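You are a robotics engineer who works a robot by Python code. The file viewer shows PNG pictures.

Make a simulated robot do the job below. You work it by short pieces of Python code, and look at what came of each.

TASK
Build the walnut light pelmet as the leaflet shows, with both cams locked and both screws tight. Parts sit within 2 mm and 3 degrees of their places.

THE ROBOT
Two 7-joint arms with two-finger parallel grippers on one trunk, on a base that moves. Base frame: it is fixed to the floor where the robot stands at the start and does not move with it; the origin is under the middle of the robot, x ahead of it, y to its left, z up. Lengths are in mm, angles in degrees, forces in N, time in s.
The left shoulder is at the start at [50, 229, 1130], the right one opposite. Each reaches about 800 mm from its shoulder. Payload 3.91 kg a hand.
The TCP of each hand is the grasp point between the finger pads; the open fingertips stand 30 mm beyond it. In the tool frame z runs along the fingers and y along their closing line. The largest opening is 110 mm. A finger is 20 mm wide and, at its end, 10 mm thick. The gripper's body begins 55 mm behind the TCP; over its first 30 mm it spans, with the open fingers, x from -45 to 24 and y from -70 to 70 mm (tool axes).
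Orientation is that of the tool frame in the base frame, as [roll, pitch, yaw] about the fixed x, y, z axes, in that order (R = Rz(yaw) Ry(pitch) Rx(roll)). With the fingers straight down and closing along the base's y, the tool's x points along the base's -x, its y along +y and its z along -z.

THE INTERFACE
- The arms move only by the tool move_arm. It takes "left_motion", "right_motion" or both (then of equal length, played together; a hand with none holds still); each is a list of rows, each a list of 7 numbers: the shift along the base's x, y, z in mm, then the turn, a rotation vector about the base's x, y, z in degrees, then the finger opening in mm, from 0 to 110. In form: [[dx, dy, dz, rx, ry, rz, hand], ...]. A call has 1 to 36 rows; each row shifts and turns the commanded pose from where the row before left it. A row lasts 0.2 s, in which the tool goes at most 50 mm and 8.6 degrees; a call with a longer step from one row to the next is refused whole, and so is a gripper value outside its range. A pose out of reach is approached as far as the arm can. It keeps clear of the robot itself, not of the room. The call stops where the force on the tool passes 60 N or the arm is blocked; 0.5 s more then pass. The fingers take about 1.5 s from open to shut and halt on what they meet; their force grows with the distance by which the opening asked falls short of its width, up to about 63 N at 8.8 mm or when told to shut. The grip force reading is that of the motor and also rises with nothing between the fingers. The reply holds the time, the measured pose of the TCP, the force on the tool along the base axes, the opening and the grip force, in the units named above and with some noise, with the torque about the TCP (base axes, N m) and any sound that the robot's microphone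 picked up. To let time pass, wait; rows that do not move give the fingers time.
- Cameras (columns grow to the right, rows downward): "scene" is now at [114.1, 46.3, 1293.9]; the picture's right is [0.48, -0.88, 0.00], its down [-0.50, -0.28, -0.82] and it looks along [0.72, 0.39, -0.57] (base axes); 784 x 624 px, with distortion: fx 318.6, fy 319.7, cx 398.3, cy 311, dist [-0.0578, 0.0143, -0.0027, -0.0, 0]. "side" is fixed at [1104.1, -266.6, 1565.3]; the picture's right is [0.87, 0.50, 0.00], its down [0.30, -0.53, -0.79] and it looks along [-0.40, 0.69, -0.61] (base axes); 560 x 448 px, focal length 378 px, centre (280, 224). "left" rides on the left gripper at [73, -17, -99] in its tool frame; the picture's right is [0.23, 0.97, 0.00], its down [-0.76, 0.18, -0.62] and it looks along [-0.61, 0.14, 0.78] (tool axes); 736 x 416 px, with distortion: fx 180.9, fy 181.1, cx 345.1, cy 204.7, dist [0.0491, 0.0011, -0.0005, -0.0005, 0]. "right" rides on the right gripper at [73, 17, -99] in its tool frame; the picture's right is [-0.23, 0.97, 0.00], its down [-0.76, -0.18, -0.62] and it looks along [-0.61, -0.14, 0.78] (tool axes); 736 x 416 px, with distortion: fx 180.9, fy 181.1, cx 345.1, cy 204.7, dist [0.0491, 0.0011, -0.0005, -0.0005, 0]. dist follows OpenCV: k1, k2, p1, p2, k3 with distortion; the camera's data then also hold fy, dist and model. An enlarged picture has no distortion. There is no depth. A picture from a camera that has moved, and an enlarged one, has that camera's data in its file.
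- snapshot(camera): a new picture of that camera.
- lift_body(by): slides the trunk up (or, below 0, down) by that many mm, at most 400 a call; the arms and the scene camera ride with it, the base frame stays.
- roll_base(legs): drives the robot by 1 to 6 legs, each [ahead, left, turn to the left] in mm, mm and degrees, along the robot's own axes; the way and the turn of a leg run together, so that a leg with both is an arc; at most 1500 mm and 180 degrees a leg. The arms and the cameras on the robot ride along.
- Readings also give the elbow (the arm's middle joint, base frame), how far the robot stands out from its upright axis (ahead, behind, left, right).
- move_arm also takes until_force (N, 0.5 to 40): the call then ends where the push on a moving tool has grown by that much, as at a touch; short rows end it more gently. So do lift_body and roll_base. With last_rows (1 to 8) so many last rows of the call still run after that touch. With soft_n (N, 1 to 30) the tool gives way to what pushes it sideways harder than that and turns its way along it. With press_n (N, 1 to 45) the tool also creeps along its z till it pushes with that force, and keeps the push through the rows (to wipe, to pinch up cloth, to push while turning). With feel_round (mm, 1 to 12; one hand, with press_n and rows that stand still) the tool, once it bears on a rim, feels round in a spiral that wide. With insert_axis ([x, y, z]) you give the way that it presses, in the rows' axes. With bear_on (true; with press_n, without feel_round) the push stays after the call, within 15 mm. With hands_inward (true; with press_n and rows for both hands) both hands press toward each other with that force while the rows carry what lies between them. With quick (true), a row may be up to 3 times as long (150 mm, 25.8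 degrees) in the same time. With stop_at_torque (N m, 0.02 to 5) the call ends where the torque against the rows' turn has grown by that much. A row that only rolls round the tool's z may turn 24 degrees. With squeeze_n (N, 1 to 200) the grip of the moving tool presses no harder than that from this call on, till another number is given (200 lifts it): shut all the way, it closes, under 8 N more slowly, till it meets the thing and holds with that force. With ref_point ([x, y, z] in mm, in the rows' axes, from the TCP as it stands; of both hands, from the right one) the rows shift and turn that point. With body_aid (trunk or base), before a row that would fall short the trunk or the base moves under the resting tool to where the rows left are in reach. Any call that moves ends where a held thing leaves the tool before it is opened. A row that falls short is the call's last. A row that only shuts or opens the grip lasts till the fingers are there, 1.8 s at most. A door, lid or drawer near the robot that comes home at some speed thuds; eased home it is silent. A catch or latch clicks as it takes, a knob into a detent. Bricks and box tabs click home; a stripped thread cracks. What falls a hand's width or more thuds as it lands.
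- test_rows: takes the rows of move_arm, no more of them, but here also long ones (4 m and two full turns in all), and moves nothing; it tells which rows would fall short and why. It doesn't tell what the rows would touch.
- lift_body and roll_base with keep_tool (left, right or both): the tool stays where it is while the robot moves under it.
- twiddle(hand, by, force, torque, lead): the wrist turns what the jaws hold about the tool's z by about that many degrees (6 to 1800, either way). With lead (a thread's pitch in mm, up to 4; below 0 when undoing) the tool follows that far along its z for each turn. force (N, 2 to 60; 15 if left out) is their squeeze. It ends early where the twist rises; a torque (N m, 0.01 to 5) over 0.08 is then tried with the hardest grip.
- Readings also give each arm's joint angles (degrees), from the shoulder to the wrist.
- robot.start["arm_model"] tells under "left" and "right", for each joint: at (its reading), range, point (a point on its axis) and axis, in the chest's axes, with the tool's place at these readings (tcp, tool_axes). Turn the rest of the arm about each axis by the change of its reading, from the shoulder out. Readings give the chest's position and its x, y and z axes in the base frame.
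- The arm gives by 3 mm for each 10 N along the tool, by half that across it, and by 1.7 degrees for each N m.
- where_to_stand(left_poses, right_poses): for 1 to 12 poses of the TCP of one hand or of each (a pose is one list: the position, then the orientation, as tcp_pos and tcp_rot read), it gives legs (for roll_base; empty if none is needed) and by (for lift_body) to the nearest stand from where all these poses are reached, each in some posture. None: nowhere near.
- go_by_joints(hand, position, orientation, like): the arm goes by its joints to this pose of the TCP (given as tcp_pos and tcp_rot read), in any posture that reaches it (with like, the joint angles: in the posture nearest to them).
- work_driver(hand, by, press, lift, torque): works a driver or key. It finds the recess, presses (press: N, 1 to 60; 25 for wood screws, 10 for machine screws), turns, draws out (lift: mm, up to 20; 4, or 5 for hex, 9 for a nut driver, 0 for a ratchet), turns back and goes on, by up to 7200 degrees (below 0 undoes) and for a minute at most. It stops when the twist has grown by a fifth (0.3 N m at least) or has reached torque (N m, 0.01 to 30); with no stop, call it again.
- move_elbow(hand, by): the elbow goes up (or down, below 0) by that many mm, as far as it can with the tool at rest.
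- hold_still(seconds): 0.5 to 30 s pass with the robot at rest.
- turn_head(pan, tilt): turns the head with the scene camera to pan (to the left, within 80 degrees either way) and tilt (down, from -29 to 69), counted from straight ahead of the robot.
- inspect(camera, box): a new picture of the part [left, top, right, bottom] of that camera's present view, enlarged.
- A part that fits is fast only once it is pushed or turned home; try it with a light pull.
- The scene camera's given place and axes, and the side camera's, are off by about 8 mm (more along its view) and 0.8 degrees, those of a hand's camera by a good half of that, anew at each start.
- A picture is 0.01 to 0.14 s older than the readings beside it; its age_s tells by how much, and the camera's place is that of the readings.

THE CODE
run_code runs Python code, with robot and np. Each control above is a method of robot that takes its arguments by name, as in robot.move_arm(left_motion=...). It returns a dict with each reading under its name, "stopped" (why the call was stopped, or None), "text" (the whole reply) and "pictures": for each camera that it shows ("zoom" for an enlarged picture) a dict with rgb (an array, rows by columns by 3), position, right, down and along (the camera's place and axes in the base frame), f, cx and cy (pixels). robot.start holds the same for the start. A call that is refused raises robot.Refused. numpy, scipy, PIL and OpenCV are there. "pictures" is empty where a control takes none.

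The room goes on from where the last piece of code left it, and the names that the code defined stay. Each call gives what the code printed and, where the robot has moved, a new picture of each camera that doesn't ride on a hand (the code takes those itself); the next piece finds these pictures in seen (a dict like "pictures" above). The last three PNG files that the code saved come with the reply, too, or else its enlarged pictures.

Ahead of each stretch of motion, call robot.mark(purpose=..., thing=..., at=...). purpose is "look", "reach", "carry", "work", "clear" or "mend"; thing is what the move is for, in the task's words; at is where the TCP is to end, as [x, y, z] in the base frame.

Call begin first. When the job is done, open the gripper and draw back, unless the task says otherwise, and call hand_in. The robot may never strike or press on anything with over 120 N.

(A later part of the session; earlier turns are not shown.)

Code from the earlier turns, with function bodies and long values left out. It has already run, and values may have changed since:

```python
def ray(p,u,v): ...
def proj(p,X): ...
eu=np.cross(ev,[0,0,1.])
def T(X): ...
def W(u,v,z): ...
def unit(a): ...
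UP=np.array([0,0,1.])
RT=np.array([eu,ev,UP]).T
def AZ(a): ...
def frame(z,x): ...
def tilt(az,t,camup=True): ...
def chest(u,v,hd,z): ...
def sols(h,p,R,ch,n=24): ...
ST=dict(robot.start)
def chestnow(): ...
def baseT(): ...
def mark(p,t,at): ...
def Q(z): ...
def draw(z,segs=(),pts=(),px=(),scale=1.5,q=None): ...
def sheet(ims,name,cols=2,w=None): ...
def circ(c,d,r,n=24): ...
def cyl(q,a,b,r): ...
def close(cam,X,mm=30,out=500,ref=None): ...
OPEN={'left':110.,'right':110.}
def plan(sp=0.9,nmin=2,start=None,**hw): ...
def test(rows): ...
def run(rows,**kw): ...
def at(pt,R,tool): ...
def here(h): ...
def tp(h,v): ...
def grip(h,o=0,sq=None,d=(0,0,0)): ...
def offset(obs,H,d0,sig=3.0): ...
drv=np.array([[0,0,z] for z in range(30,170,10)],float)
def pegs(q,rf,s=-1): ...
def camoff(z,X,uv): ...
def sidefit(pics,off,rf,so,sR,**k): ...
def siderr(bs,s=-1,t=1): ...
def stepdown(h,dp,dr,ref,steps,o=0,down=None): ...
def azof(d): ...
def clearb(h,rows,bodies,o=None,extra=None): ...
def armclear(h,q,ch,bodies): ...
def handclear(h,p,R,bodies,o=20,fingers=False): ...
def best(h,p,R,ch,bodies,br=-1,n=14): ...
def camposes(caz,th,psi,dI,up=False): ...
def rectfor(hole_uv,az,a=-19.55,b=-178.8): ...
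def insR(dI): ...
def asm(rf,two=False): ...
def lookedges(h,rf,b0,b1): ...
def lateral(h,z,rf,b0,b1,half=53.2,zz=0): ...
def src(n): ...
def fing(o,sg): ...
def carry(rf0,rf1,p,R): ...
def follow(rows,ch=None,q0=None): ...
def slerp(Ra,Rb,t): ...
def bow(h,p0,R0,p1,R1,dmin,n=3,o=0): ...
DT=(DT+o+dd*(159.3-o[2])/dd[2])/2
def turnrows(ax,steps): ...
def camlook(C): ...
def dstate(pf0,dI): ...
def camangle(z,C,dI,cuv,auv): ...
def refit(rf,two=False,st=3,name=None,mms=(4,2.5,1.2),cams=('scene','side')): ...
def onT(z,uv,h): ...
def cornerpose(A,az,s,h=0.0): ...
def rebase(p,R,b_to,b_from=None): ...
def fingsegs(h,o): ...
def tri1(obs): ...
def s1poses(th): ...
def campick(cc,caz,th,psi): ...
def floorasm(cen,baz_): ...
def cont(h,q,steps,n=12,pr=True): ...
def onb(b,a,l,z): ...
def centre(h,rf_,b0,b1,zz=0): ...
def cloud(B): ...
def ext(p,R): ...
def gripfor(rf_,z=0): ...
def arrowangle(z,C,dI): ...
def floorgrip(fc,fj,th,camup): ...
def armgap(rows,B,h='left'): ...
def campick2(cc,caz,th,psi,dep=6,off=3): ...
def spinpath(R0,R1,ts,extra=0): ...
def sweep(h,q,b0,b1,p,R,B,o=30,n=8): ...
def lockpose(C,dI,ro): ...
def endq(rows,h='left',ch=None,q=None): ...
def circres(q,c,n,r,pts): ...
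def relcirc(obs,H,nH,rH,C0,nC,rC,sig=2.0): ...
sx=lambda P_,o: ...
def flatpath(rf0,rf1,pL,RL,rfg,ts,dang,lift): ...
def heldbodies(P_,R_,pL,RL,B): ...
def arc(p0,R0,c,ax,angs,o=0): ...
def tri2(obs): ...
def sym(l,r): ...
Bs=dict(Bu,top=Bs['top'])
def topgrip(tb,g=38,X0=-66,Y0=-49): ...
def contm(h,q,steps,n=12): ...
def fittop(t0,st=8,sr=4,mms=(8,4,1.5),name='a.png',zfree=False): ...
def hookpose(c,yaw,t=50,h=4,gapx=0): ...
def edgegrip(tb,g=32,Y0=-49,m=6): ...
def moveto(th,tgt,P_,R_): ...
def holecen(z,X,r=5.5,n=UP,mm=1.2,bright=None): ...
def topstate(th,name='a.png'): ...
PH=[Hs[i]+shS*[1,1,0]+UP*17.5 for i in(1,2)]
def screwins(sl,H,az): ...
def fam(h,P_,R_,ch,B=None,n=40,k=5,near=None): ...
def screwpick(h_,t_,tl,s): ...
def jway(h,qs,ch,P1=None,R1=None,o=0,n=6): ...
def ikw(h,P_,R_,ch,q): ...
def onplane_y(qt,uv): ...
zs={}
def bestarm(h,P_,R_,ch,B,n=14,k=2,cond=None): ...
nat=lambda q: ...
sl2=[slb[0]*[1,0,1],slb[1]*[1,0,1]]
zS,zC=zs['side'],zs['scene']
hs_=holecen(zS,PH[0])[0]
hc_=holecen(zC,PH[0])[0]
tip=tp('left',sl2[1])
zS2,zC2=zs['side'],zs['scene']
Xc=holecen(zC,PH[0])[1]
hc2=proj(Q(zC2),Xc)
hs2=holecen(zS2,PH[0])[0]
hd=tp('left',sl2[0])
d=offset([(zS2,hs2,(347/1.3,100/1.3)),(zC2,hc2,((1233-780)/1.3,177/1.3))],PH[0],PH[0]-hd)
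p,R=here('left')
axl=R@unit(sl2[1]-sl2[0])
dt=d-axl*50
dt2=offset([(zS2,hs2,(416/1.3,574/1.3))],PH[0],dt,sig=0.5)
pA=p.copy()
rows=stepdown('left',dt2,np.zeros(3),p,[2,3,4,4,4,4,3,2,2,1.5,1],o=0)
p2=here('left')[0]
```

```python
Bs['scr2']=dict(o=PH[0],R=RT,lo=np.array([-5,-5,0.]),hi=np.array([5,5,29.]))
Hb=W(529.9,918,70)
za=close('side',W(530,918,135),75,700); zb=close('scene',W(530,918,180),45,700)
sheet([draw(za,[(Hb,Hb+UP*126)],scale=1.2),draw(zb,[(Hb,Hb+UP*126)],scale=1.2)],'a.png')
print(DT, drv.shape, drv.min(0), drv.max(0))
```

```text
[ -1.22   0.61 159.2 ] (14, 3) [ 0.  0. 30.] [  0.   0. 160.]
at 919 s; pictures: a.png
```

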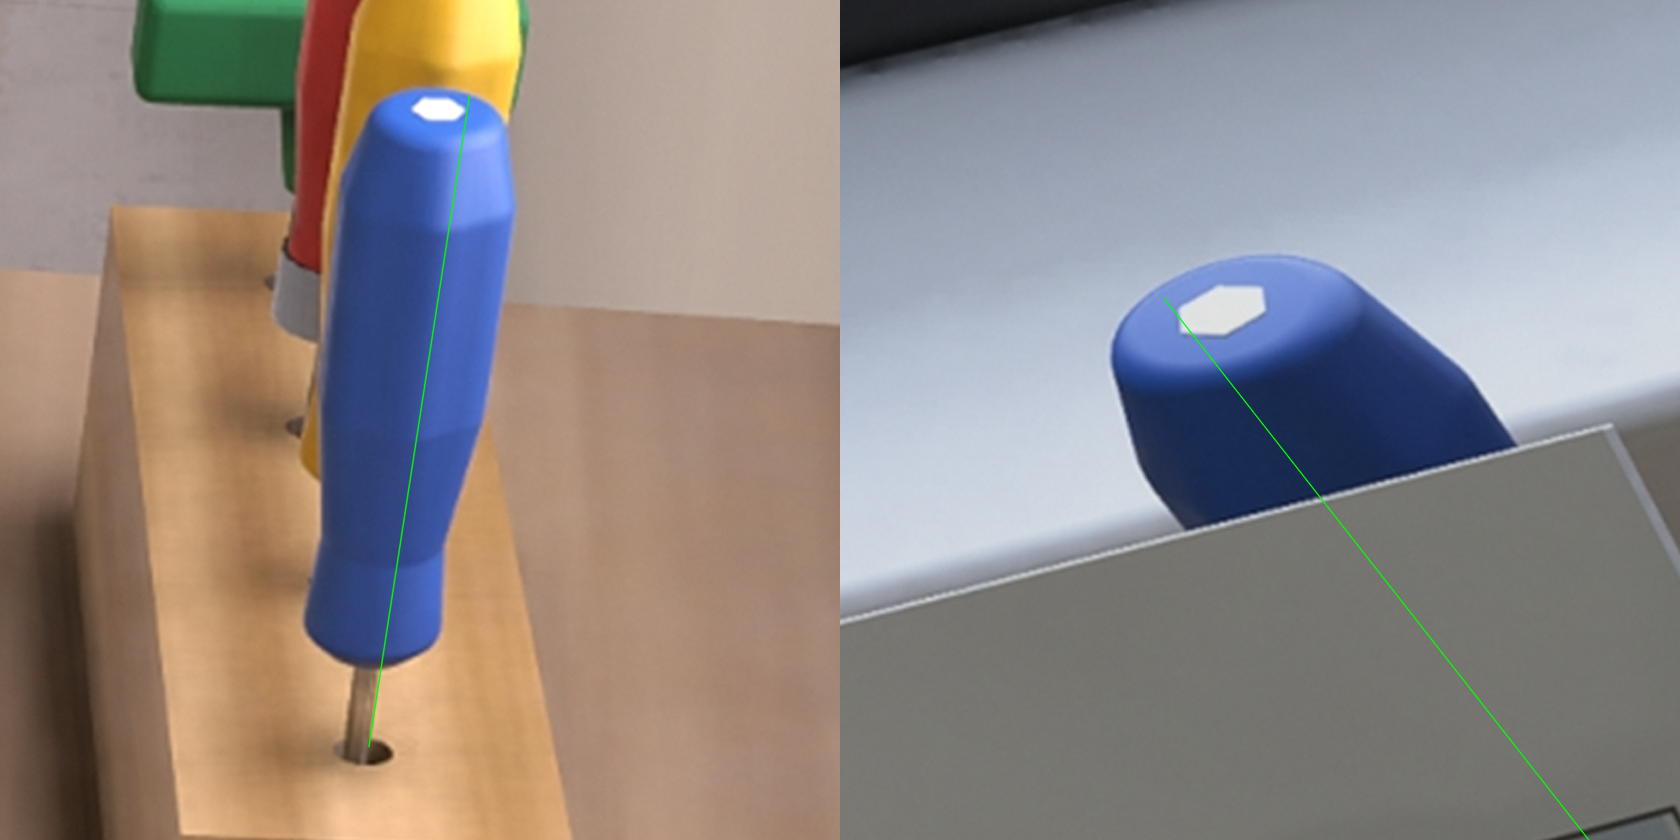

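```python
topb,e=tri2([(za,(438/1.2,109/1.2)),(zb,((1222-840)/1.2,311/1.2))]); print(T(topb),e)
print('shaft',T(onT(za,(357/1.2,753/1.2),70)),'hole',T(onT(za,(364/1.2,753/1.2),70)))
z1=close('side',topb-UP*35,36,800); z2=close('scene',topb-UP*10,24,800)
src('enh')
def st(im,lo=1,hi=99):
    g=im[...,2].astype(float)*0.5+im[...,1]*0.5; a,b=np.percentile(g,[lo,hi]); return np.repeat((np.clip((g-a)/(b-a),0,1)*255).astype(np.uint8)[...,None],3,2)
g=z1['rgb'].astype(float); g2=z2['rgb'].astype(float)
sheet([np.clip((g-[30,60,130])*[2.5,2.5,2.0],0,255).astype(np.uint8),np.clip(g2*[4,3.5,2.2],0,255).astype(np.uint8)],'a.png')
```

```text
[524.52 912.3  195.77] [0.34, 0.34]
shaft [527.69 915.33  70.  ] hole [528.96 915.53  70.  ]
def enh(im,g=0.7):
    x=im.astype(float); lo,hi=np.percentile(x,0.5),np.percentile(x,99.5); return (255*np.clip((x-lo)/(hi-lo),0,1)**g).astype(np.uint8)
at 919 s; pictures: a.png
```

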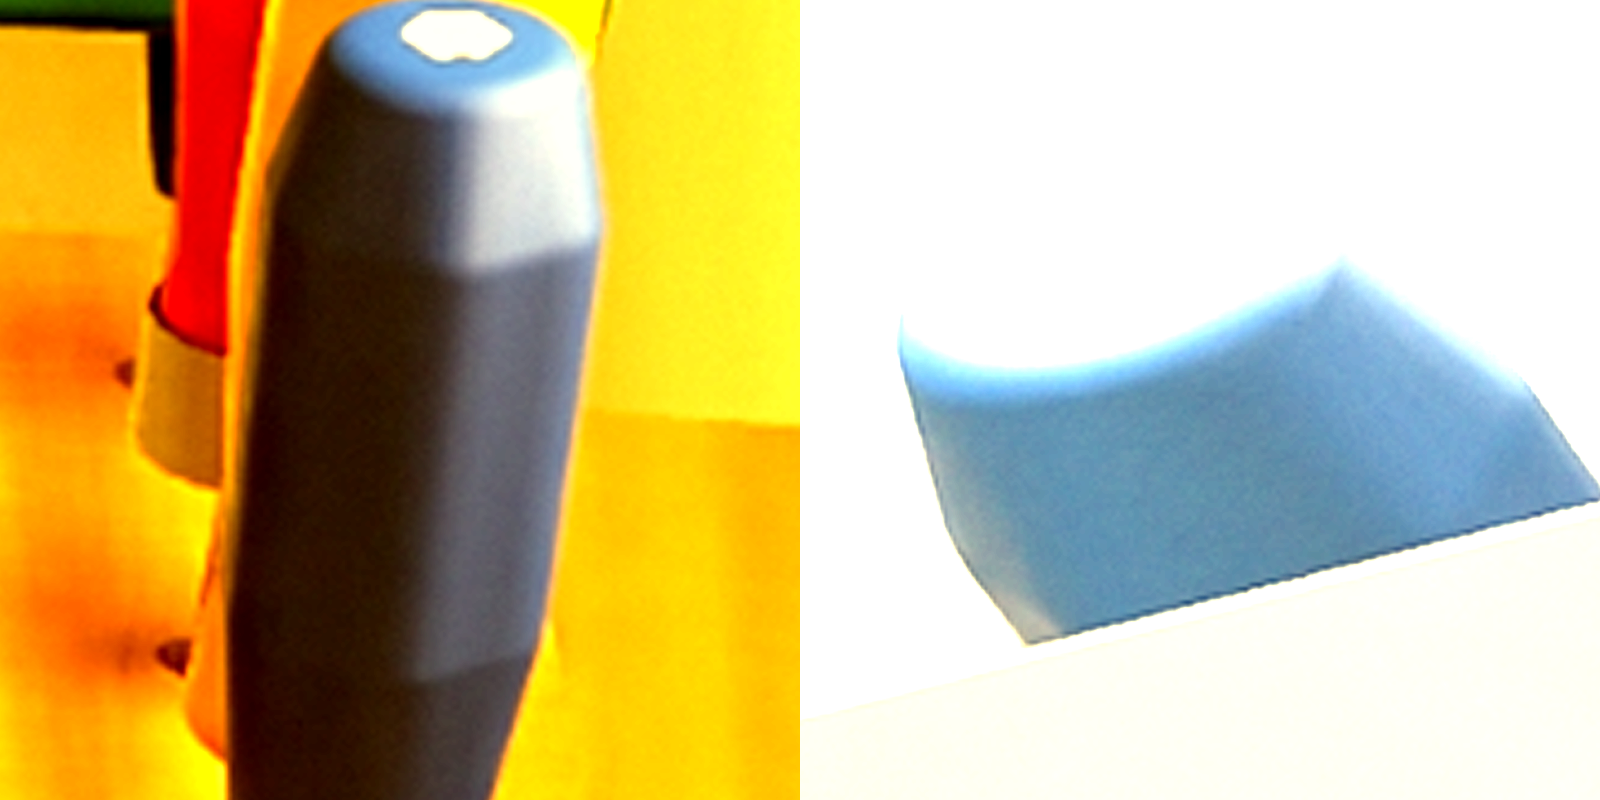

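```python
tipb=W(529.2,918.6,5); axb=unit(tipb-topb); Rd=frame(axb,AZ(-80)); Pd=topb+axb*38
p,R=here('left'); ch=chestnow(); q0=np.array(ST['left_joint angles']); OPEN['left']=24
Ph=Pd-axb*80; print(T(Pd),T(Ph))
Bn={k:v for k,v in Bs.items() if k!='xblue'}
wp=[(p-R[:,2]*22+UP*12,R,24),(W(85,545,225),slerp(R,Rd,0.12),30),(W(200,620,295),slerp(R,Rd,0.42),44),(W(370,730,305),slerp(R,Rd,0.75),44),(W(490,860,280),slerp(R,Rd,0.97),44),(Ph,Rd,44)]
rows=plan(0.9,left=wp); test(rows); follow(rows); clearb('left',rows,Bs); armgap(rows,Bs)
qe=endq(rows); print(contm('left',qe,[((*baseT(),1274),Ph,Rd),((*baseT(),1274),Pd,Rd),((*baseT(),1274),Pd-axb*85,Rd)]))
```

```text
[525.45 913.55 157.8 ] [523.5  910.92 237.73]
test(21 rows): left hand would fall short: row 6, 7, 8, 9, 10, 11, 12, 13, 14, 15, 16, 17, 18 (row 6: joint 3, 4, 5 at its end (1 is at the shoulder); short by 39.0 mm and 6.0 degrees; another posture of the arm reaches the last pose; with body_aid the robot looks for a place from which the rows are in reach)
   left [  49.   39. -103.  121.  132.   50.  100.] 0.0 el [214. 911. 262.]
   left [ 116.   41. -147.  144.  164.   51.  119.] 0.1 el [253. 900. 523.]
   left [ 142.   70. -147.  124.  108.  -35.  172.] 32.3 el [ 201. 1061.  513.]
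   left [ 143.   67. -147.  104.  111.  -61.  162.] 0.0 el [ 202. 1053.  526.]
   left [ 132.   62. -147.   73.  114.  -75.  138.] 0.0 el [ 222. 1019.  525.]
   left [ 118.   59. -146.   53.  119.  -74.  122.] 0.0 el [240. 994. 498.]
   left [ 118.   59. -146.   53.  119.  -74.  122.] 0.0 el [240. 994. 498.]
s6 s15 s41 s72 s101 s133 t160 t181 l162 l139 l112 l91 l80 l72 l56 l39 l53 x45 x26 x14 x11
arm [66, 67, 69, 80, 194, 185, 179, 146, 169, 170, 172, 170, 167, 166, 165, 166, 165, 156, 144, 136, 133]
([[104, 58, -144, 49, 123, -65, 118], [119, 60, -146, 53, 118, -75, 121]], 0.0, 1)
at 919 s; pictures: scene, side
```

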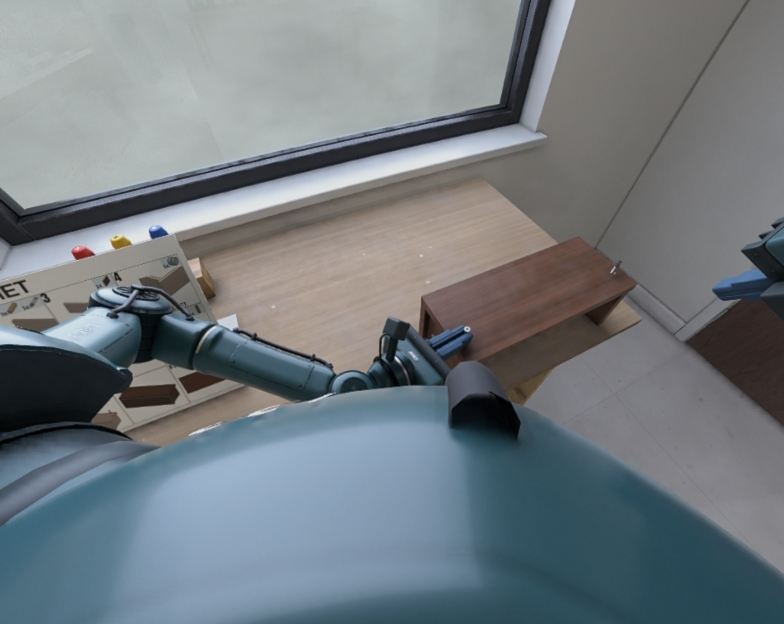

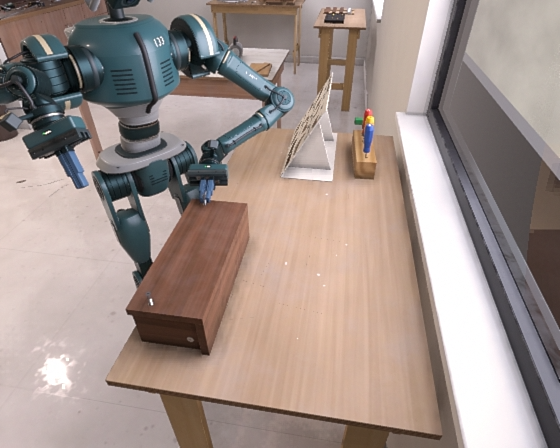

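```python
p1=p-R[:,2]*22+UP*14
qa=ikw('left',p1+UP*25+eu*10,R,ch,q0)
qb=ikw('left',Ph+UP*18,Rd,ch,np.array([104,60,-122,53,110,-75,108.]))
wp=jway('left',[qa,qb],ch,Ph+UP*18,Rd,o=44,n=8)
for w in wp: print(np.round(T(w[0])),np.round(RT.T@w[1][:,2],2),np.round(T(w[0]-w[1][:,2]*190)))
wp=[(p1,R,24)]+wp+[(Ph,Rd,44)]
rows=plan(0.9,left=wp); test(rows); follow(rows); clearb('left',rows,Bs); armgap(rows,Bs)
```

```text
ik [52, 43, -103, 129, 138, 50, 96] 0.0
  ik [111, 63, -126, 53, 105, -82, 124] 0.0
[116. 498. 162.] [ 0.05 -0.98 -0.21] [107. 684. 201.]
[172. 500. 138.] [-0.04 -0.94 -0.33] [179. 680. 200.]
[243. 521. 120.] [-0.06 -0.87 -0.5 ] [254. 686. 214.]
[324. 564. 115.] [-0.02 -0.74 -0.68] [328. 704. 243.]
[405. 629. 128.] [ 0.05 -0.56 -0.83] [396. 736. 285.]
[471. 713. 159.] [ 0.1  -0.35 -0.93] [452. 780. 336.]
[513. 811. 204.] [ 0.1  -0.14 -0.98] [494. 837. 391.]
[523. 911. 256.] [ 0.02  0.03 -1.  ] [519. 905. 446.]
test(22 rows): every row is in reach
   left [  49.   39. -103.  121.  132.   50.  100.] 0.0 el [214. 911. 262.]
   left [  65.   49. -106.  111.  133.   17.   99.] 0.0 el [246. 941. 336.]
   left [  88.   52. -123.   93.  137.  -11.   99.] 0.0 el [261. 943. 414.]
   left [ 105.   52. -139.   78.  133.  -32.  108.] 0.0 el [258. 951. 470.]
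   left [ 115.   55. -147.   65.  126.  -55.  116.] 0.0 el [247. 973. 498.]
   left [ 119.   59. -147.   53.  119.  -74.  122.] 0.0 el [240. 994. 501.]
   left [ 118.   59. -147.   53.  119.  -74.  122.] 0.0 el [241. 994. 499.]
s6 s9 s0 t6 t-7 t-2 f24 f66 t80 l70 l55 l46 l50 l54 l60 l55 l62 x56 x21 x23 x17 x11
arm [66, 67, 68, 71, 74, 70, 60, 51, 42, 34, 29, 30, 37, 48, 64, 83, 101, 117, 131, 142, 138, 133]
at 919 s; pictures: scene, side
```

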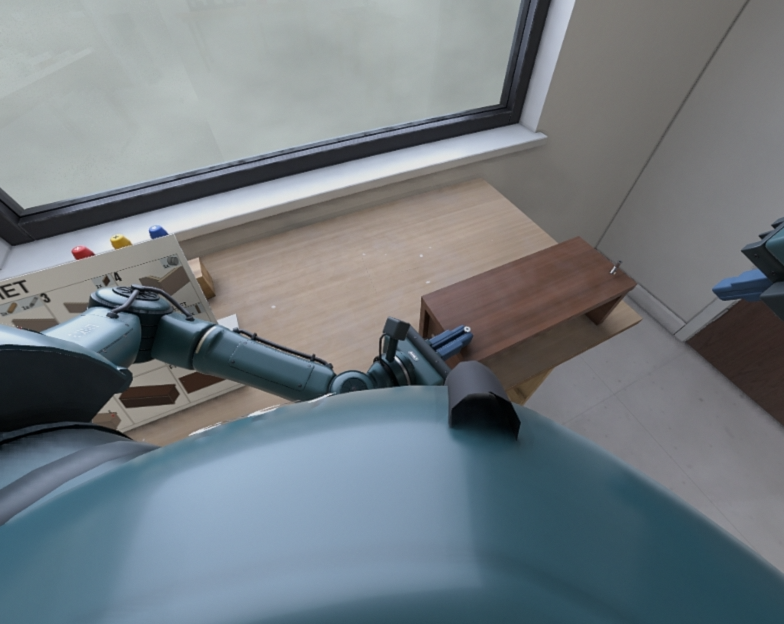

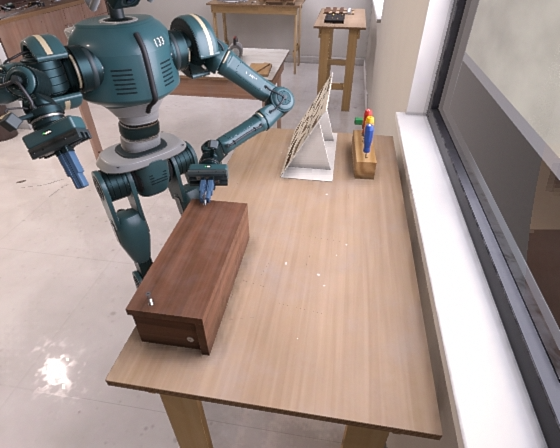

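```python
w0=jway('left',[qa,qb],ch,Ph+UP*18,Rd,o=44,n=8)
xy=[(105,505),(168,500),(243,515),(324,556),(405,622),(471,708),(513,811),(523,905)]; zz=[205,232,250,262,268,270,268,258]
wp=[(p-R[:,2]*20+UP*14,R,24),(W(72,514,180),R,24)]+[(W(*a,z_),w[1],44) for a,z_,w in zip(xy,zz,w0)]+[(Ph,Rd,44)]
rows=plan(0.9,left=wp); test(rows); follow(rows); clearb('left',rows,Bs); armgap(rows,Bs); print(np.round(rows['left'][:5],1))
```

```text
test(23 rows): every row is in reach
   left [  49.   38. -103.  121.  132.   50.  100.] 0.0 el [214. 910. 262.]
   left [  74.   51. -107.  125.  154.   26.   86.] 0.0 el [255. 944. 370.]
   left [ 120.   48. -142.  107.  164.   -8.   91.] 0.0 el [248. 940. 527.]
   left [ 126.   50. -147.   88.  139.  -37.  111.] 0.0 el [238. 960. 542.]
   left [ 125.   54. -147.   71.  127.  -59.  117.] 0.0 el [237. 978. 530.]
   left [ 121.   58. -147.   55.  119.  -75.  122.] 0.0 el [238. 993. 508.]
   left [ 118.   59. -147.   53.  119.  -74.  122.] 0.0 el [241. 994. 499.]
s6 s13 s22 s31 s52 t80 t87 t99 t124 l145 l141 l135 l127 l117 l106 l90 l79 l78 x74 x42 x32 x17 x11
arm [66, 67, 68, 73, 85, 110, 124, 133, 137, 138, 137, 137, 139, 142, 145, 148, 152, 155, 155, 152, 149, 138, 133]
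[[-3.   5.   5.1  0.   0.   0.  24. ]
 [-5.9 13.1 17.6  0.   0.   0.  24. ]
 [16.2  5.  23.4  2.4 -2.4 -3.5 32. ]
 [22.   3.5 14.4  3.8 -3.2 -4.8 43.4]
 [31.1  8.4 15.1  4.9 -2.4 -4.2 44. ]]
at 919 s; pictures: scene, side
```

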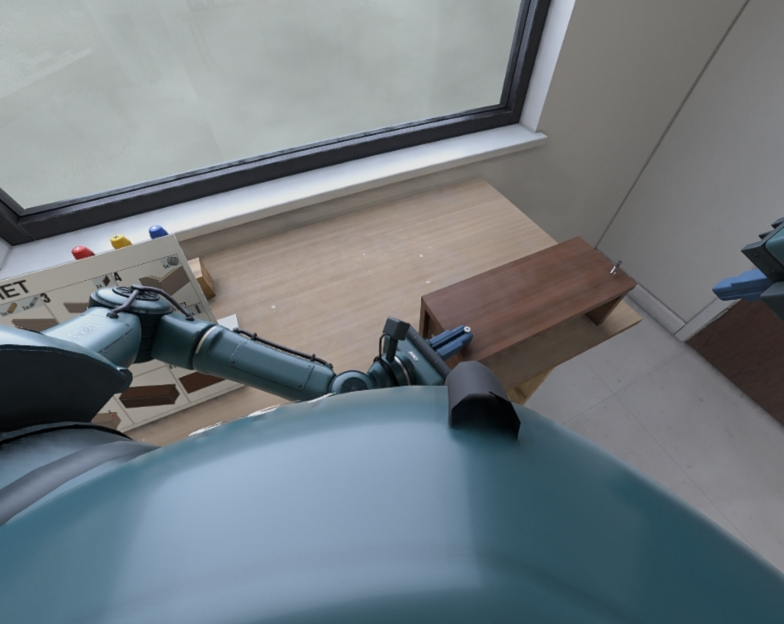

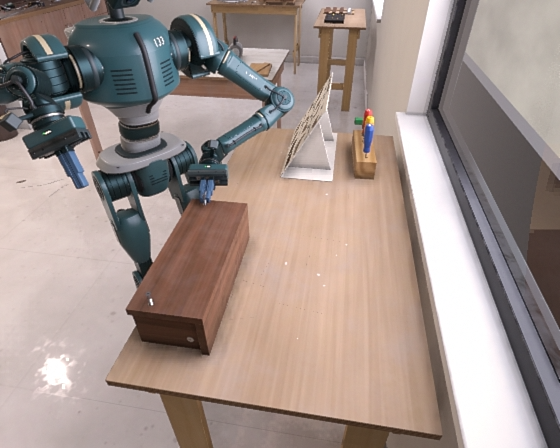

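```python
mark('clear','second screw',wp[1][0])
r=run({'left':np.vstack([[0,0,0,0,0,0,24],rows['left'][:2]])})
mark('reach','hex driver',Pd)
rows=plan(0.9,left=wp[2:]); t=test(rows)
if 'every row' in t:
    r=run(rows)
    print(T(np.array(ST['left_elbow'])),armclear('left',np.array(ST['left_joint angles']),chestnow(),Bs))
    zl=close('left',topb+axb*25,60,700); zS=close('side',topb,60,700); zC=close('scene',PH[0]+UP*14,30,700)
    sheet([draw(zl,[(topb,tipb)],scale=0.9),draw(zS,[(topb,tipb)],scale=0.9),draw(zC,cyl(Q(zC),PH[0],PH[0]+UP*29,3.5),scale=0.9)],'a.png',3)
```

```text
left T [ 66.45 511.89 167.15] read-cam [ 1.32 -0.81 -1.7 ] F [ 0.34 -0.24  1.2 ] M [-0.04 -0.03  0.01] open 23.5 grip 0.2 q [49.2, 41.3, -103.0, 125.7, 133.8, 50.7, 96.8]
  t 920.1 stopped None chest z 1274.3 ["left joints allow a turn about the tool's z of: [300.0, -130.0]", 'stops so far: 3']
test(22 rows): every row is in reach
  left T [524.88 909.77 235.98] read-cam [ 0.17 -0.65  0.67] F [-0.39  0.37 -0.3 ] M [-0.   -0.01 -0.01] open 43.6 grip 0.0 q [106.7, 63.6, -122.1, 52.8, 104.0, -80.8, 124.4]
  t 925.1 stopped None chest z 1274.0 ["left joints allow a turn about the tool's z of: [290.0, -50.0]", 'stops so far: 3']
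[ 239.02 1004.85  466.45] 118.40018639758873
at 925 s; pictures: scene, side, a.png
```

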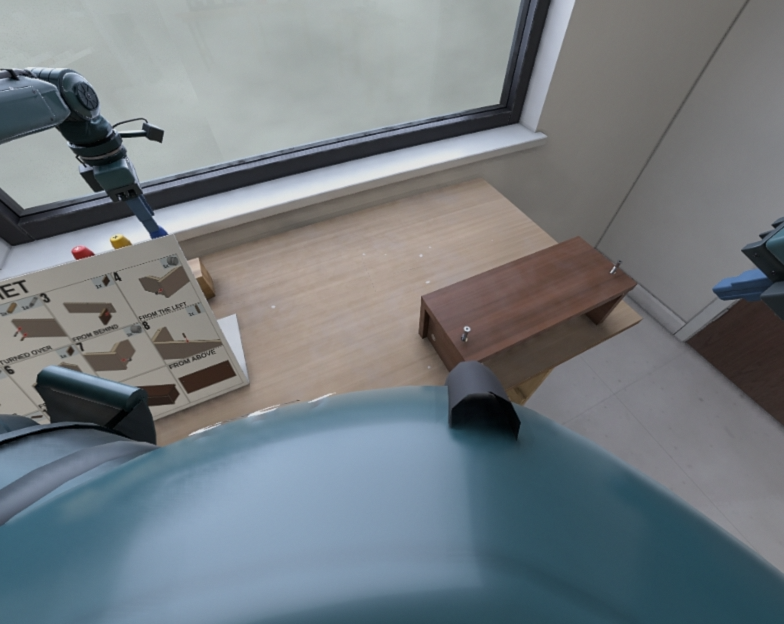

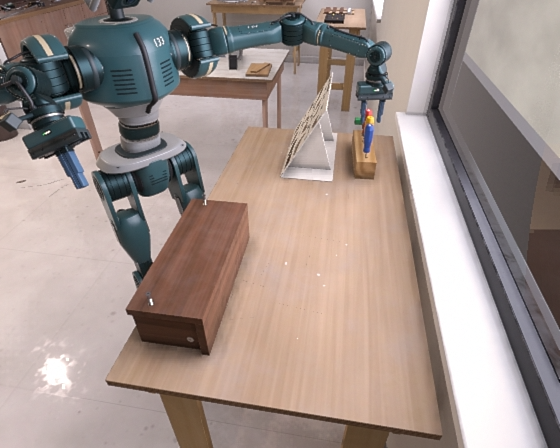

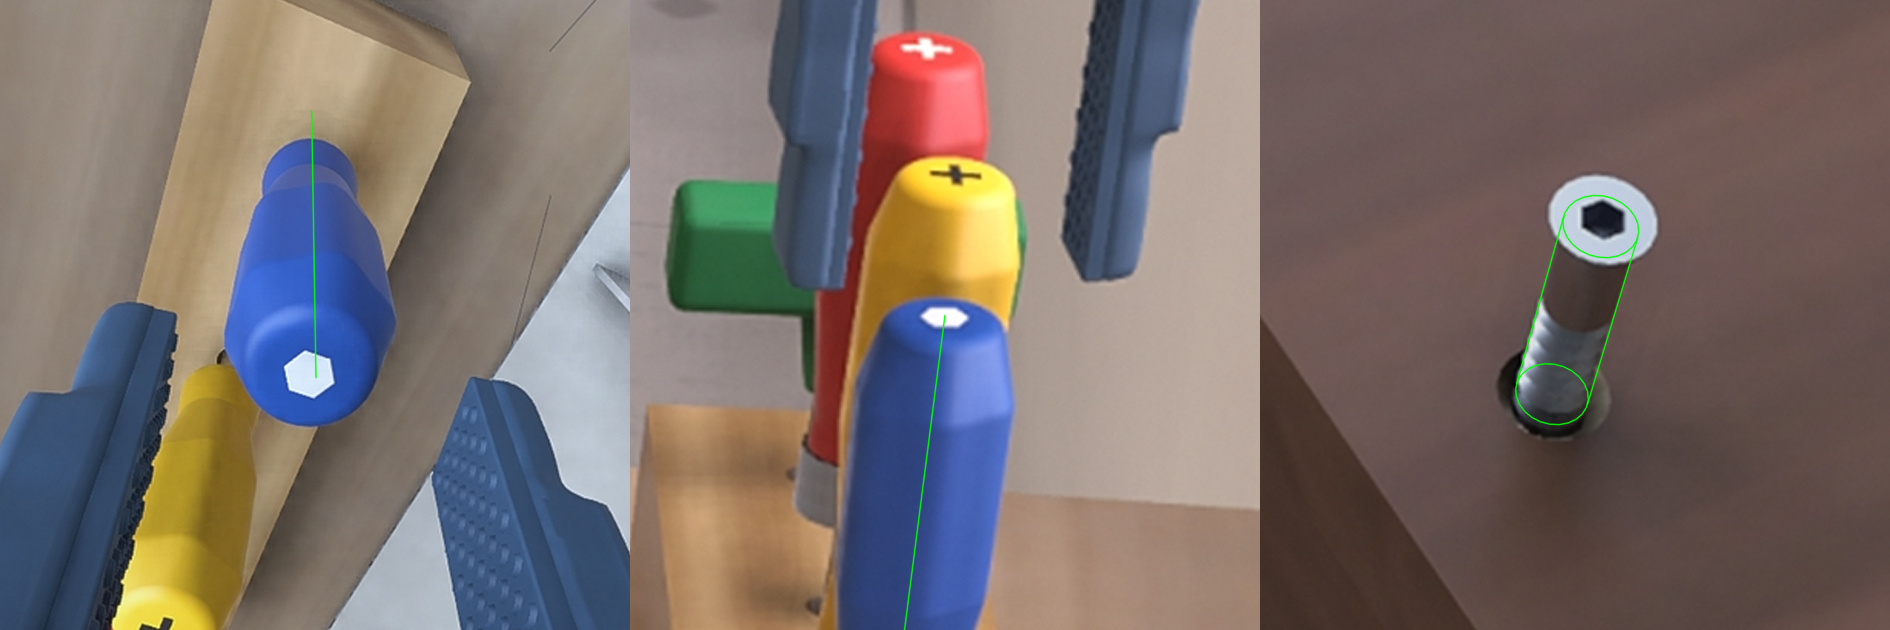

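```python
p,R=here('left')
tl_=onT(zl,(309/0.9,374/0.9),195.8); print(T(tl_),R.T@(tl_-p))
def hexsegs(c,ax,az,r):
    Rr=frame(ax,AZ(az)); P=[c+Rr@np.array([r*np.cos(a),r*np.sin(a),0]) for a in np.radians(np.arange(0,361,60))]; return list(zip(P[:-1],P[1:]))
zl2=close('left',topb+axb*25,36,900)
S=hexsegs(tl_+axb*20,axb,-80,15.2)+hexsegs(tl_+axb*60,axb,-80,15.2)+circ(tl_+axb*100,axb,12)
g=zl2['rgb'].astype(float); en=np.clip((g-[20,40,110])*[2.8,2.6,2.0],0,255).astype(np.uint8)
sheet([draw(zl2,S,scale=1),en],'a.png')
```

```text
[525.9  912.07 195.8 ] [-1.04 -0.32 40.25]
at 925 s; pictures: a.png
```

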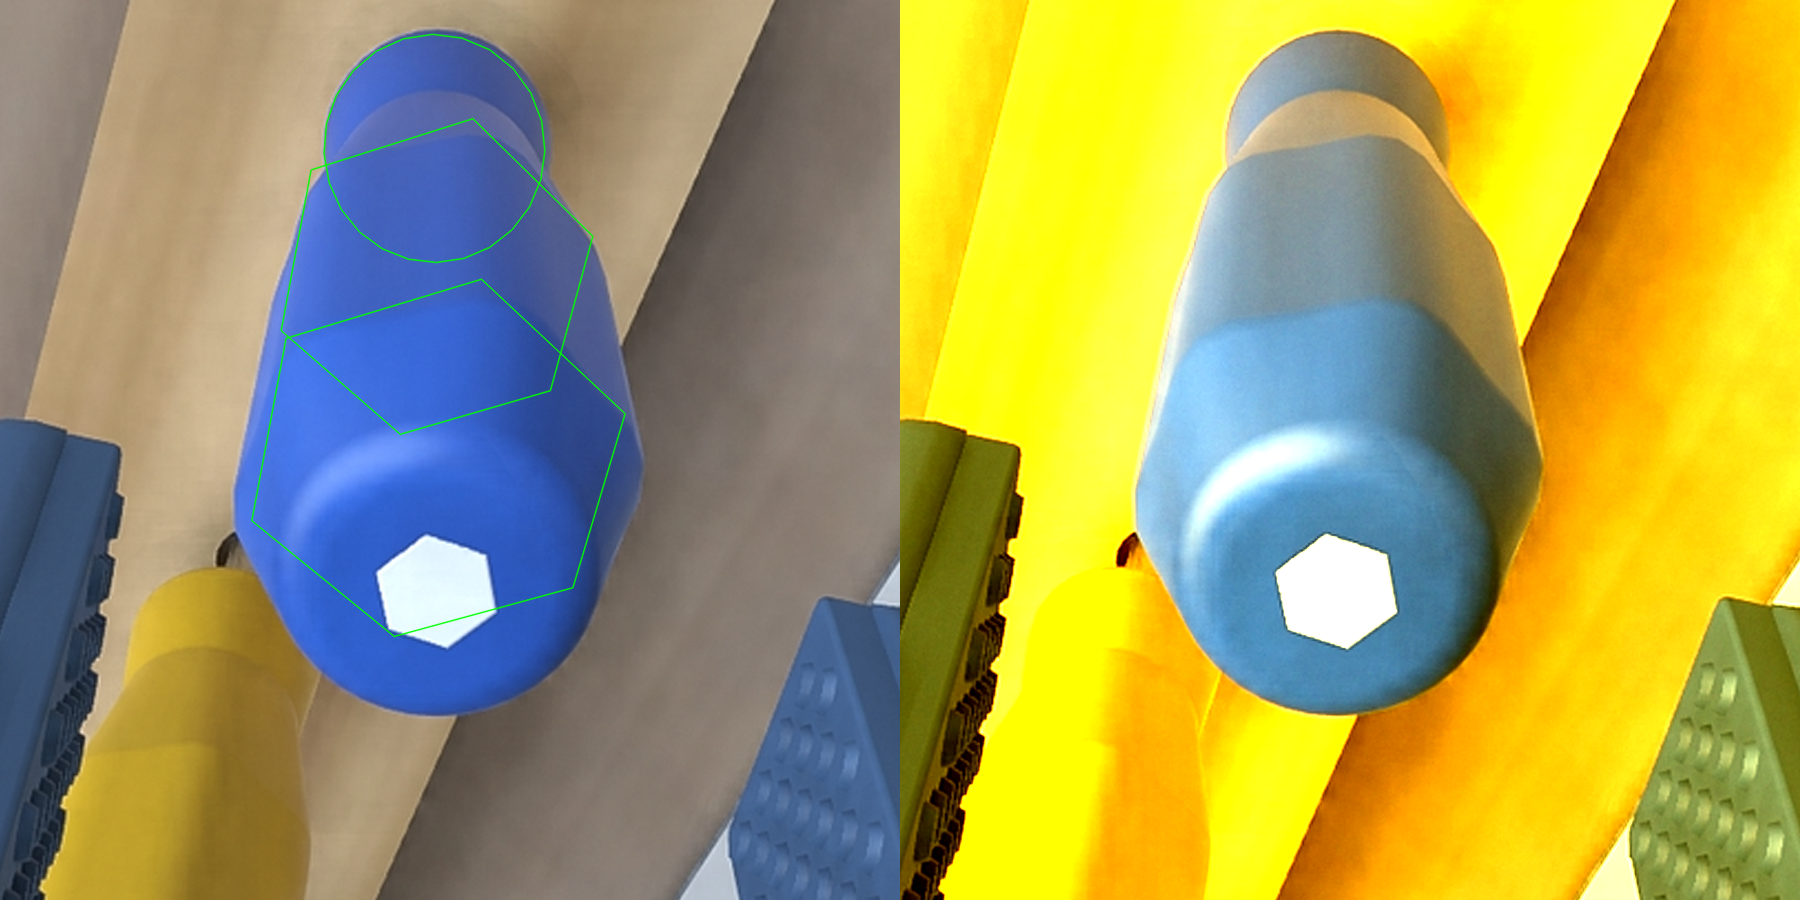

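```python
pts=[(428,534),(487,555),(497,612),(447,648),(389,630),(376,572)]
q=Q(zl2); X=[]
for uv in pts:
    o,dd=ray(q,*uv); X.append(o+dd*(((tl_-o)@axb)/(dd@axb)))
X=np.array(X); c=X.mean(0); az=np.array([azof(x-c) for x in X]); print(az.round(1),np.linalg.norm(X-c,axis=1).round(2),(np.degrees(np.angle(np.exp(1j*np.radians(az*6)).mean()))/6))
print(R.T@(c-p))
```

```text
[ -58.9 -117.1 -177.2  121.8   63.9    2.6] [4.52 4.5  4.49 4.48 4.55 4.56] 2.5270115845407735
[-1.16 -0.17 40.25]
at 925 s; pictures: none, as the robot has not moved
```

```python
Rd=frame(axb,AZ(-87.5)); Pd=c+axb*38
rows=plan(0.6,left=[(c-axb*25,slerp(R,Rd,0.5),44),(c+axb*10,Rd,44),(Pd,Rd,44)]); test(rows); clearb('left',rows,Bn); armgap(rows,Bs)
r=run(rows)
zl=close('left',c+axb*35,55,700); zS=close('side',c+axb*50,75,700); zC=close('scene',c,40,700)
p,R=here('left')
sheet([draw(zl,[(p-R[:,2]*38,p+R[:,2]*150)],scale=0.9),draw(zS,[(p-R[:,2]*38,p+R[:,2]*150)],scale=0.9),draw(zC,[(p-R[:,2]*38,p+R[:,2]*150)],scale=0.9)],'a.png',3)
```

```text
test(6 rows): every row is in reach
x45 x45 x44 x37 x26 x22
arm [115, 107, 90, 75, 67, 64]
  left T [526.58 914.01 158.56] read-cam [-0.83 -0.88 -0.2 ] F [ 0.24 -0.2  -0.3 ] M [-0.01  0.01  0.01] open 43.6 grip 0.0 q [94.0, 62.1, -119.6, 49.0, 106.8, -71.4, 114.8]
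  t 927.3 stopped None chest z 1274.0 ["left joints allow a turn about the tool's z of: [280.0, -60.0]", 'stops so far: 3']
at 927 s; pictures: scene, side, a.png
```

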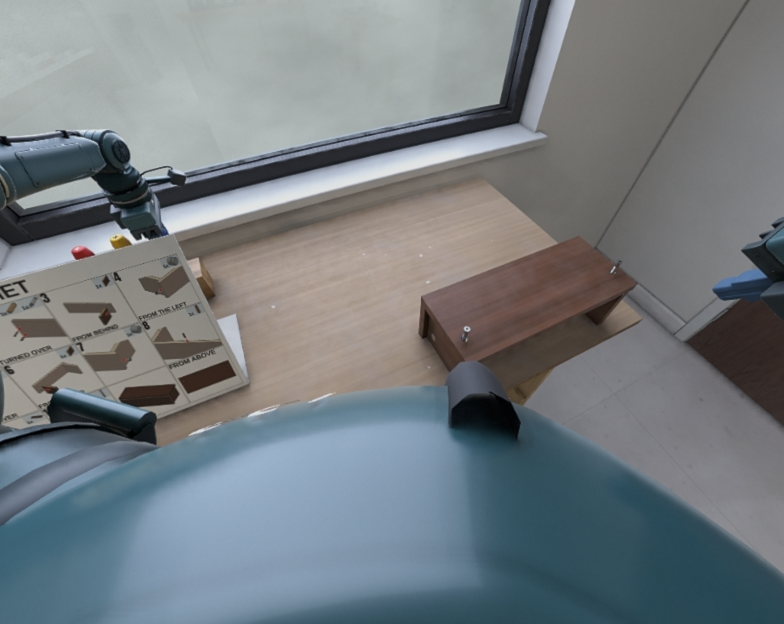

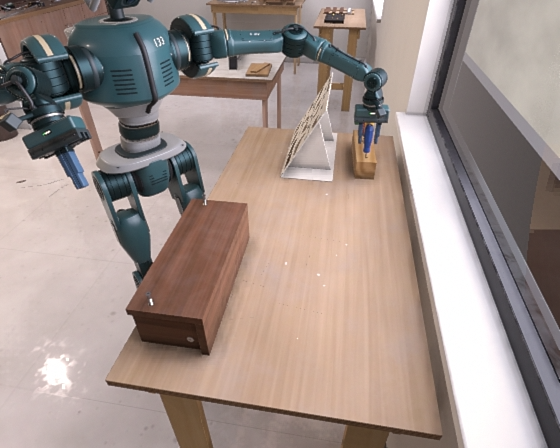

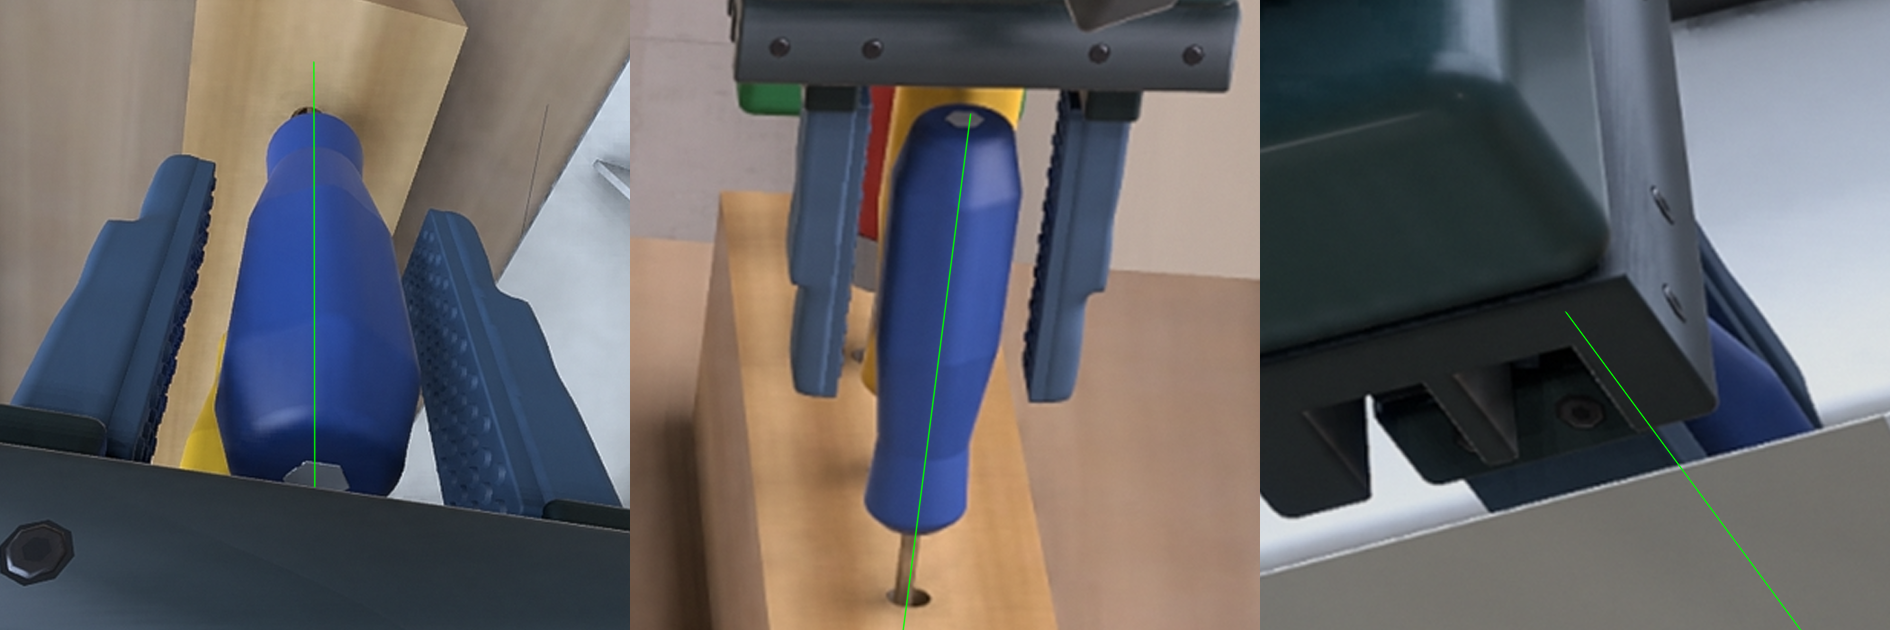

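```python
r=grip('left',0,200)
PdG,RdG=here('left'); bG=baseT(); qG=np.array(ST['left_joint angles'])
zl=close('left',c+axb*55,45,700); zS=close('side',c+axb*60,75,700)
sheet([draw(zl,[(PdG-RdG[:,2]*38,PdG+RdG[:,2]*150)],scale=1),draw(zS,[(PdG-RdG[:,2]*38,PdG+RdG[:,2]*150)],scale=1)],'a.png',2)
print({k:(np.round(T(v['o'])).tolist(),np.round(RT.T@v['R'],1).tolist(),v['lo'],v['hi']) for k,v in Bs.items() if k in('front','side','side2','top')})
for b4 in [(-310,170,0),(-300,200,0),(-300,200,8)]:
    ch4=chest(*b4,1274); print(b4)
    for az,tl in [(120,50),(110,55),(130,45)]:
        Rr=tilt(az,tl,True); Pr=at(W(122,285,124.5),Rr,(-10,0,30))
        print(' right',az,tl,np.round(T(Pr-Rr[:,2]*190)),bestarm('right',Pr,Rr,ch4,Bs,16,2,nat))
    for k in (1,0):
        for ax in (-90,-45,0):
            Rr=frame(-UP,AZ(ax)); s_=[x for x in sols('left',PH[k]+UP*185,Rr,ch4,14) if x[1][1]<100 and x[1][5]<0][:2]
            print(' left',k,ax,[(round(m),np.round(q).astype(int).tolist(),np.round(T(el)).astype(int).tolist()) for m,q,el in s_])
```

```text
left T [525.77 915.56 158.8 ] read-cam [ 0.02 -0.09 -0.84] F [0.54 0.01 0.1 ] M [ 0.07 -0.02 -0.01] open 26.6 grip 63.2 q [94.0, 62.1, -119.6, 48.9, 106.7, -71.4, 114.7]
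  t 928.1 stopped None chest z 1274.0 ['left_mean force: [-0.15, 0.16, 0.1]', 'right_mean force: [-0.13, -0.03, -0.07]', "left joints allow a turn about the tool's z of: [280.0, -60.0]", 'stops so far: 3']
{'front': ([172.0, 287.0, 53.0], [[0.0, -0.0, -1.0], [-0.0, 1.0, -0.0], [1.0, 0.0, 0.0]], (-52.9, -199.5, np.float64(-17.569241507197297)), (52.9, 199.5, 0)), 'side': ([172.0, 108.0, 53.0], [[1.0, 0.0, 0.0], [0.0, -0.0, -1.0], [-0.0, 1.0, -0.0]], (-142, -53.45, -8.8), (0, 53.45, 8.8)), 'side2': ([171.0, 466.0, 53.0], [[1.0, 0.0, 0.0], [0.0, 0.0, -1.0], [-0.0, 1.0, 0.0]], (-142, -53.45, -8.8), (0, 53.45, 8.8)), 'top': ([109.0, 287.0, 107.0], [[0.0, 1.0, 0.0], [-1.0, 0.0, -0.0], [-0.0, -0.0, 1.0]], (-199.5, -80, 0), (199.5, 80, 17.6))}
(-310, 170, 0)
 right 120 50 [203. 145. 274.] [(108, 33, [75, 10, -97, 67, -49, 59, -82]), (103, 33, [66, 10, -82, 67, 116, -66, 103])]
 right 110 55 [182. 121. 259.] [(92, 39, [65, 16, -85, 75, -61, 53, -72]), (91, 39, [65, 16, -85, 75, -61, 53, -72])]
 right 130 45 [217. 171. 287.] [(123, 27, [79, 4, -101, 59, -47, 67, -89]), (103, 26, [65, 3, -74, 59, 106, -80, 98])]
 left 1 -90 []
 left 1 -45 []
 left 1 0 [(28, [106, 5, -95, 93, 105, -86, -93], [40, 406, 515])]
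 left 0 -90 [(25, [129, 66, -122, 118, 105, -86, 138], [-142, 675, 514]), (2, [66, 63, -48, 118, 90, -113, 141], [-115, 669, 384])]
 left 0 -45 []
 left 0 0 [(3, [68, 64, -50, 118, 91, -112, -129], [-116, 671, 388]), (0, [63, 62, -44, 118, 89, -115, -129], [-112, 666, 374])]
(-300, 200, 0)
 right 120 50 [203. 145. 274.] [(108, 40, [70, 17, -89, 74, -58, 62, -78]), (108, 39, [69, 16, -87, 74, -60, 63, -78])]
 right 110 55 [182. 121. 259.] [(89, 45, [62, 22, -81, 81, -64, 55, -70]), (71, 40, [49, 17, -61, 81, 98, -69, 114])]
 right 130 45 [217. 171. 287.] [(123, 13, [97, 1, -134, 68, -7, 56, -109]), (122, 34, [73, 11, -90, 68, -59, 71, -84])]
 left 1 -90 []
 left 1 -45 [(21, [114, -2, -103, 89, 115, -77, -140], [34, 400, 557]), (4, [81, -4, -69, 89, 80, -111, -135], [55, 388, 393])]
 left 1 0 [(17, [94, -1, -82, 89, 94, -98, -89], [59, 405, 459]), (2, [79, -5, -67, 89, 78, -113, -90], [54, 385, 385])]
 left 0 -90 [(17, [97, 66, -84, 122, 99, -98, 147], [-105, 703, 452]), (4, [71, 61, -55, 122, 92, -111, 148], [-91, 693, 392])]
 left 0 -45 [(5, [81, 64, -67, 122, 95, -105, -167], [-97, 699, 418]), (0, [65, 59, -47, 122, 90, -115, -167], [-87, 686, 373])]
 left 0 0 [(21, [132, 61, -126, 122, 107, -82, -127], [-120, 693, 535]), (0, [65, 59, -47, 122, 90, -115, -122], [-87, 686, 373])]
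(-300, 200, 8)
 right 120 50 [203. 145. 274.] [(108, 52, [67, 29, -86, 84, -61, 58, -74]), (108, 52, [66, 29, -84, 84, -63, 59, -73])]
 right 110 55 [182. 121. 259.] [(93, 44, [65, 34, -86, 90, 120, -47, 111]), (63, 42, [38, 23, -46, 90, -91, 73, -62])]
 right 130 45 [217. 171. 287.] [(123, 37, [77, 23, -98, 78, 127, -62, 97]), (123, 30, [81, 22, -104, 78, 134, -59, 94])]
 left 1 -90 [(3, [114, -11, -102, 81, 117, -78, 169], [2, 394, 553]), (0, [78, -15, -65, 81, 73, -115, 172], [18, 377, 378])]
 left 1 -45 [(8, [85, -12, -73, 81, 82, -107, -141], [25, 391, 412]), (6, [84, -13, -71, 81, 80, -109, -141], [24, 389, 406])]
 left 1 0 [(13, [95, -10, -83, 81, 94, -97, -96], [25, 402, 464]), (6, [83, -13, -71, 81, 80, -109, -96], [24, 389, 406])]
 left 0 -90 [(6, [141, 39, -141, 114, 121, -65, 133], [-141, 641, 617]), (4, [77, 49, -61, 114, 90, -111, 145], [-103, 684, 393])]
 left 0 -45 [(1, [72, 47, -55, 114, 87, -114, -170], [-99, 678, 376])]
 left 0 0 [(0, [72, 47, -54, 114, 87, -115, -125], [-99, 677, 374])]
at 928 s; pictures: scene, side, a.png
```

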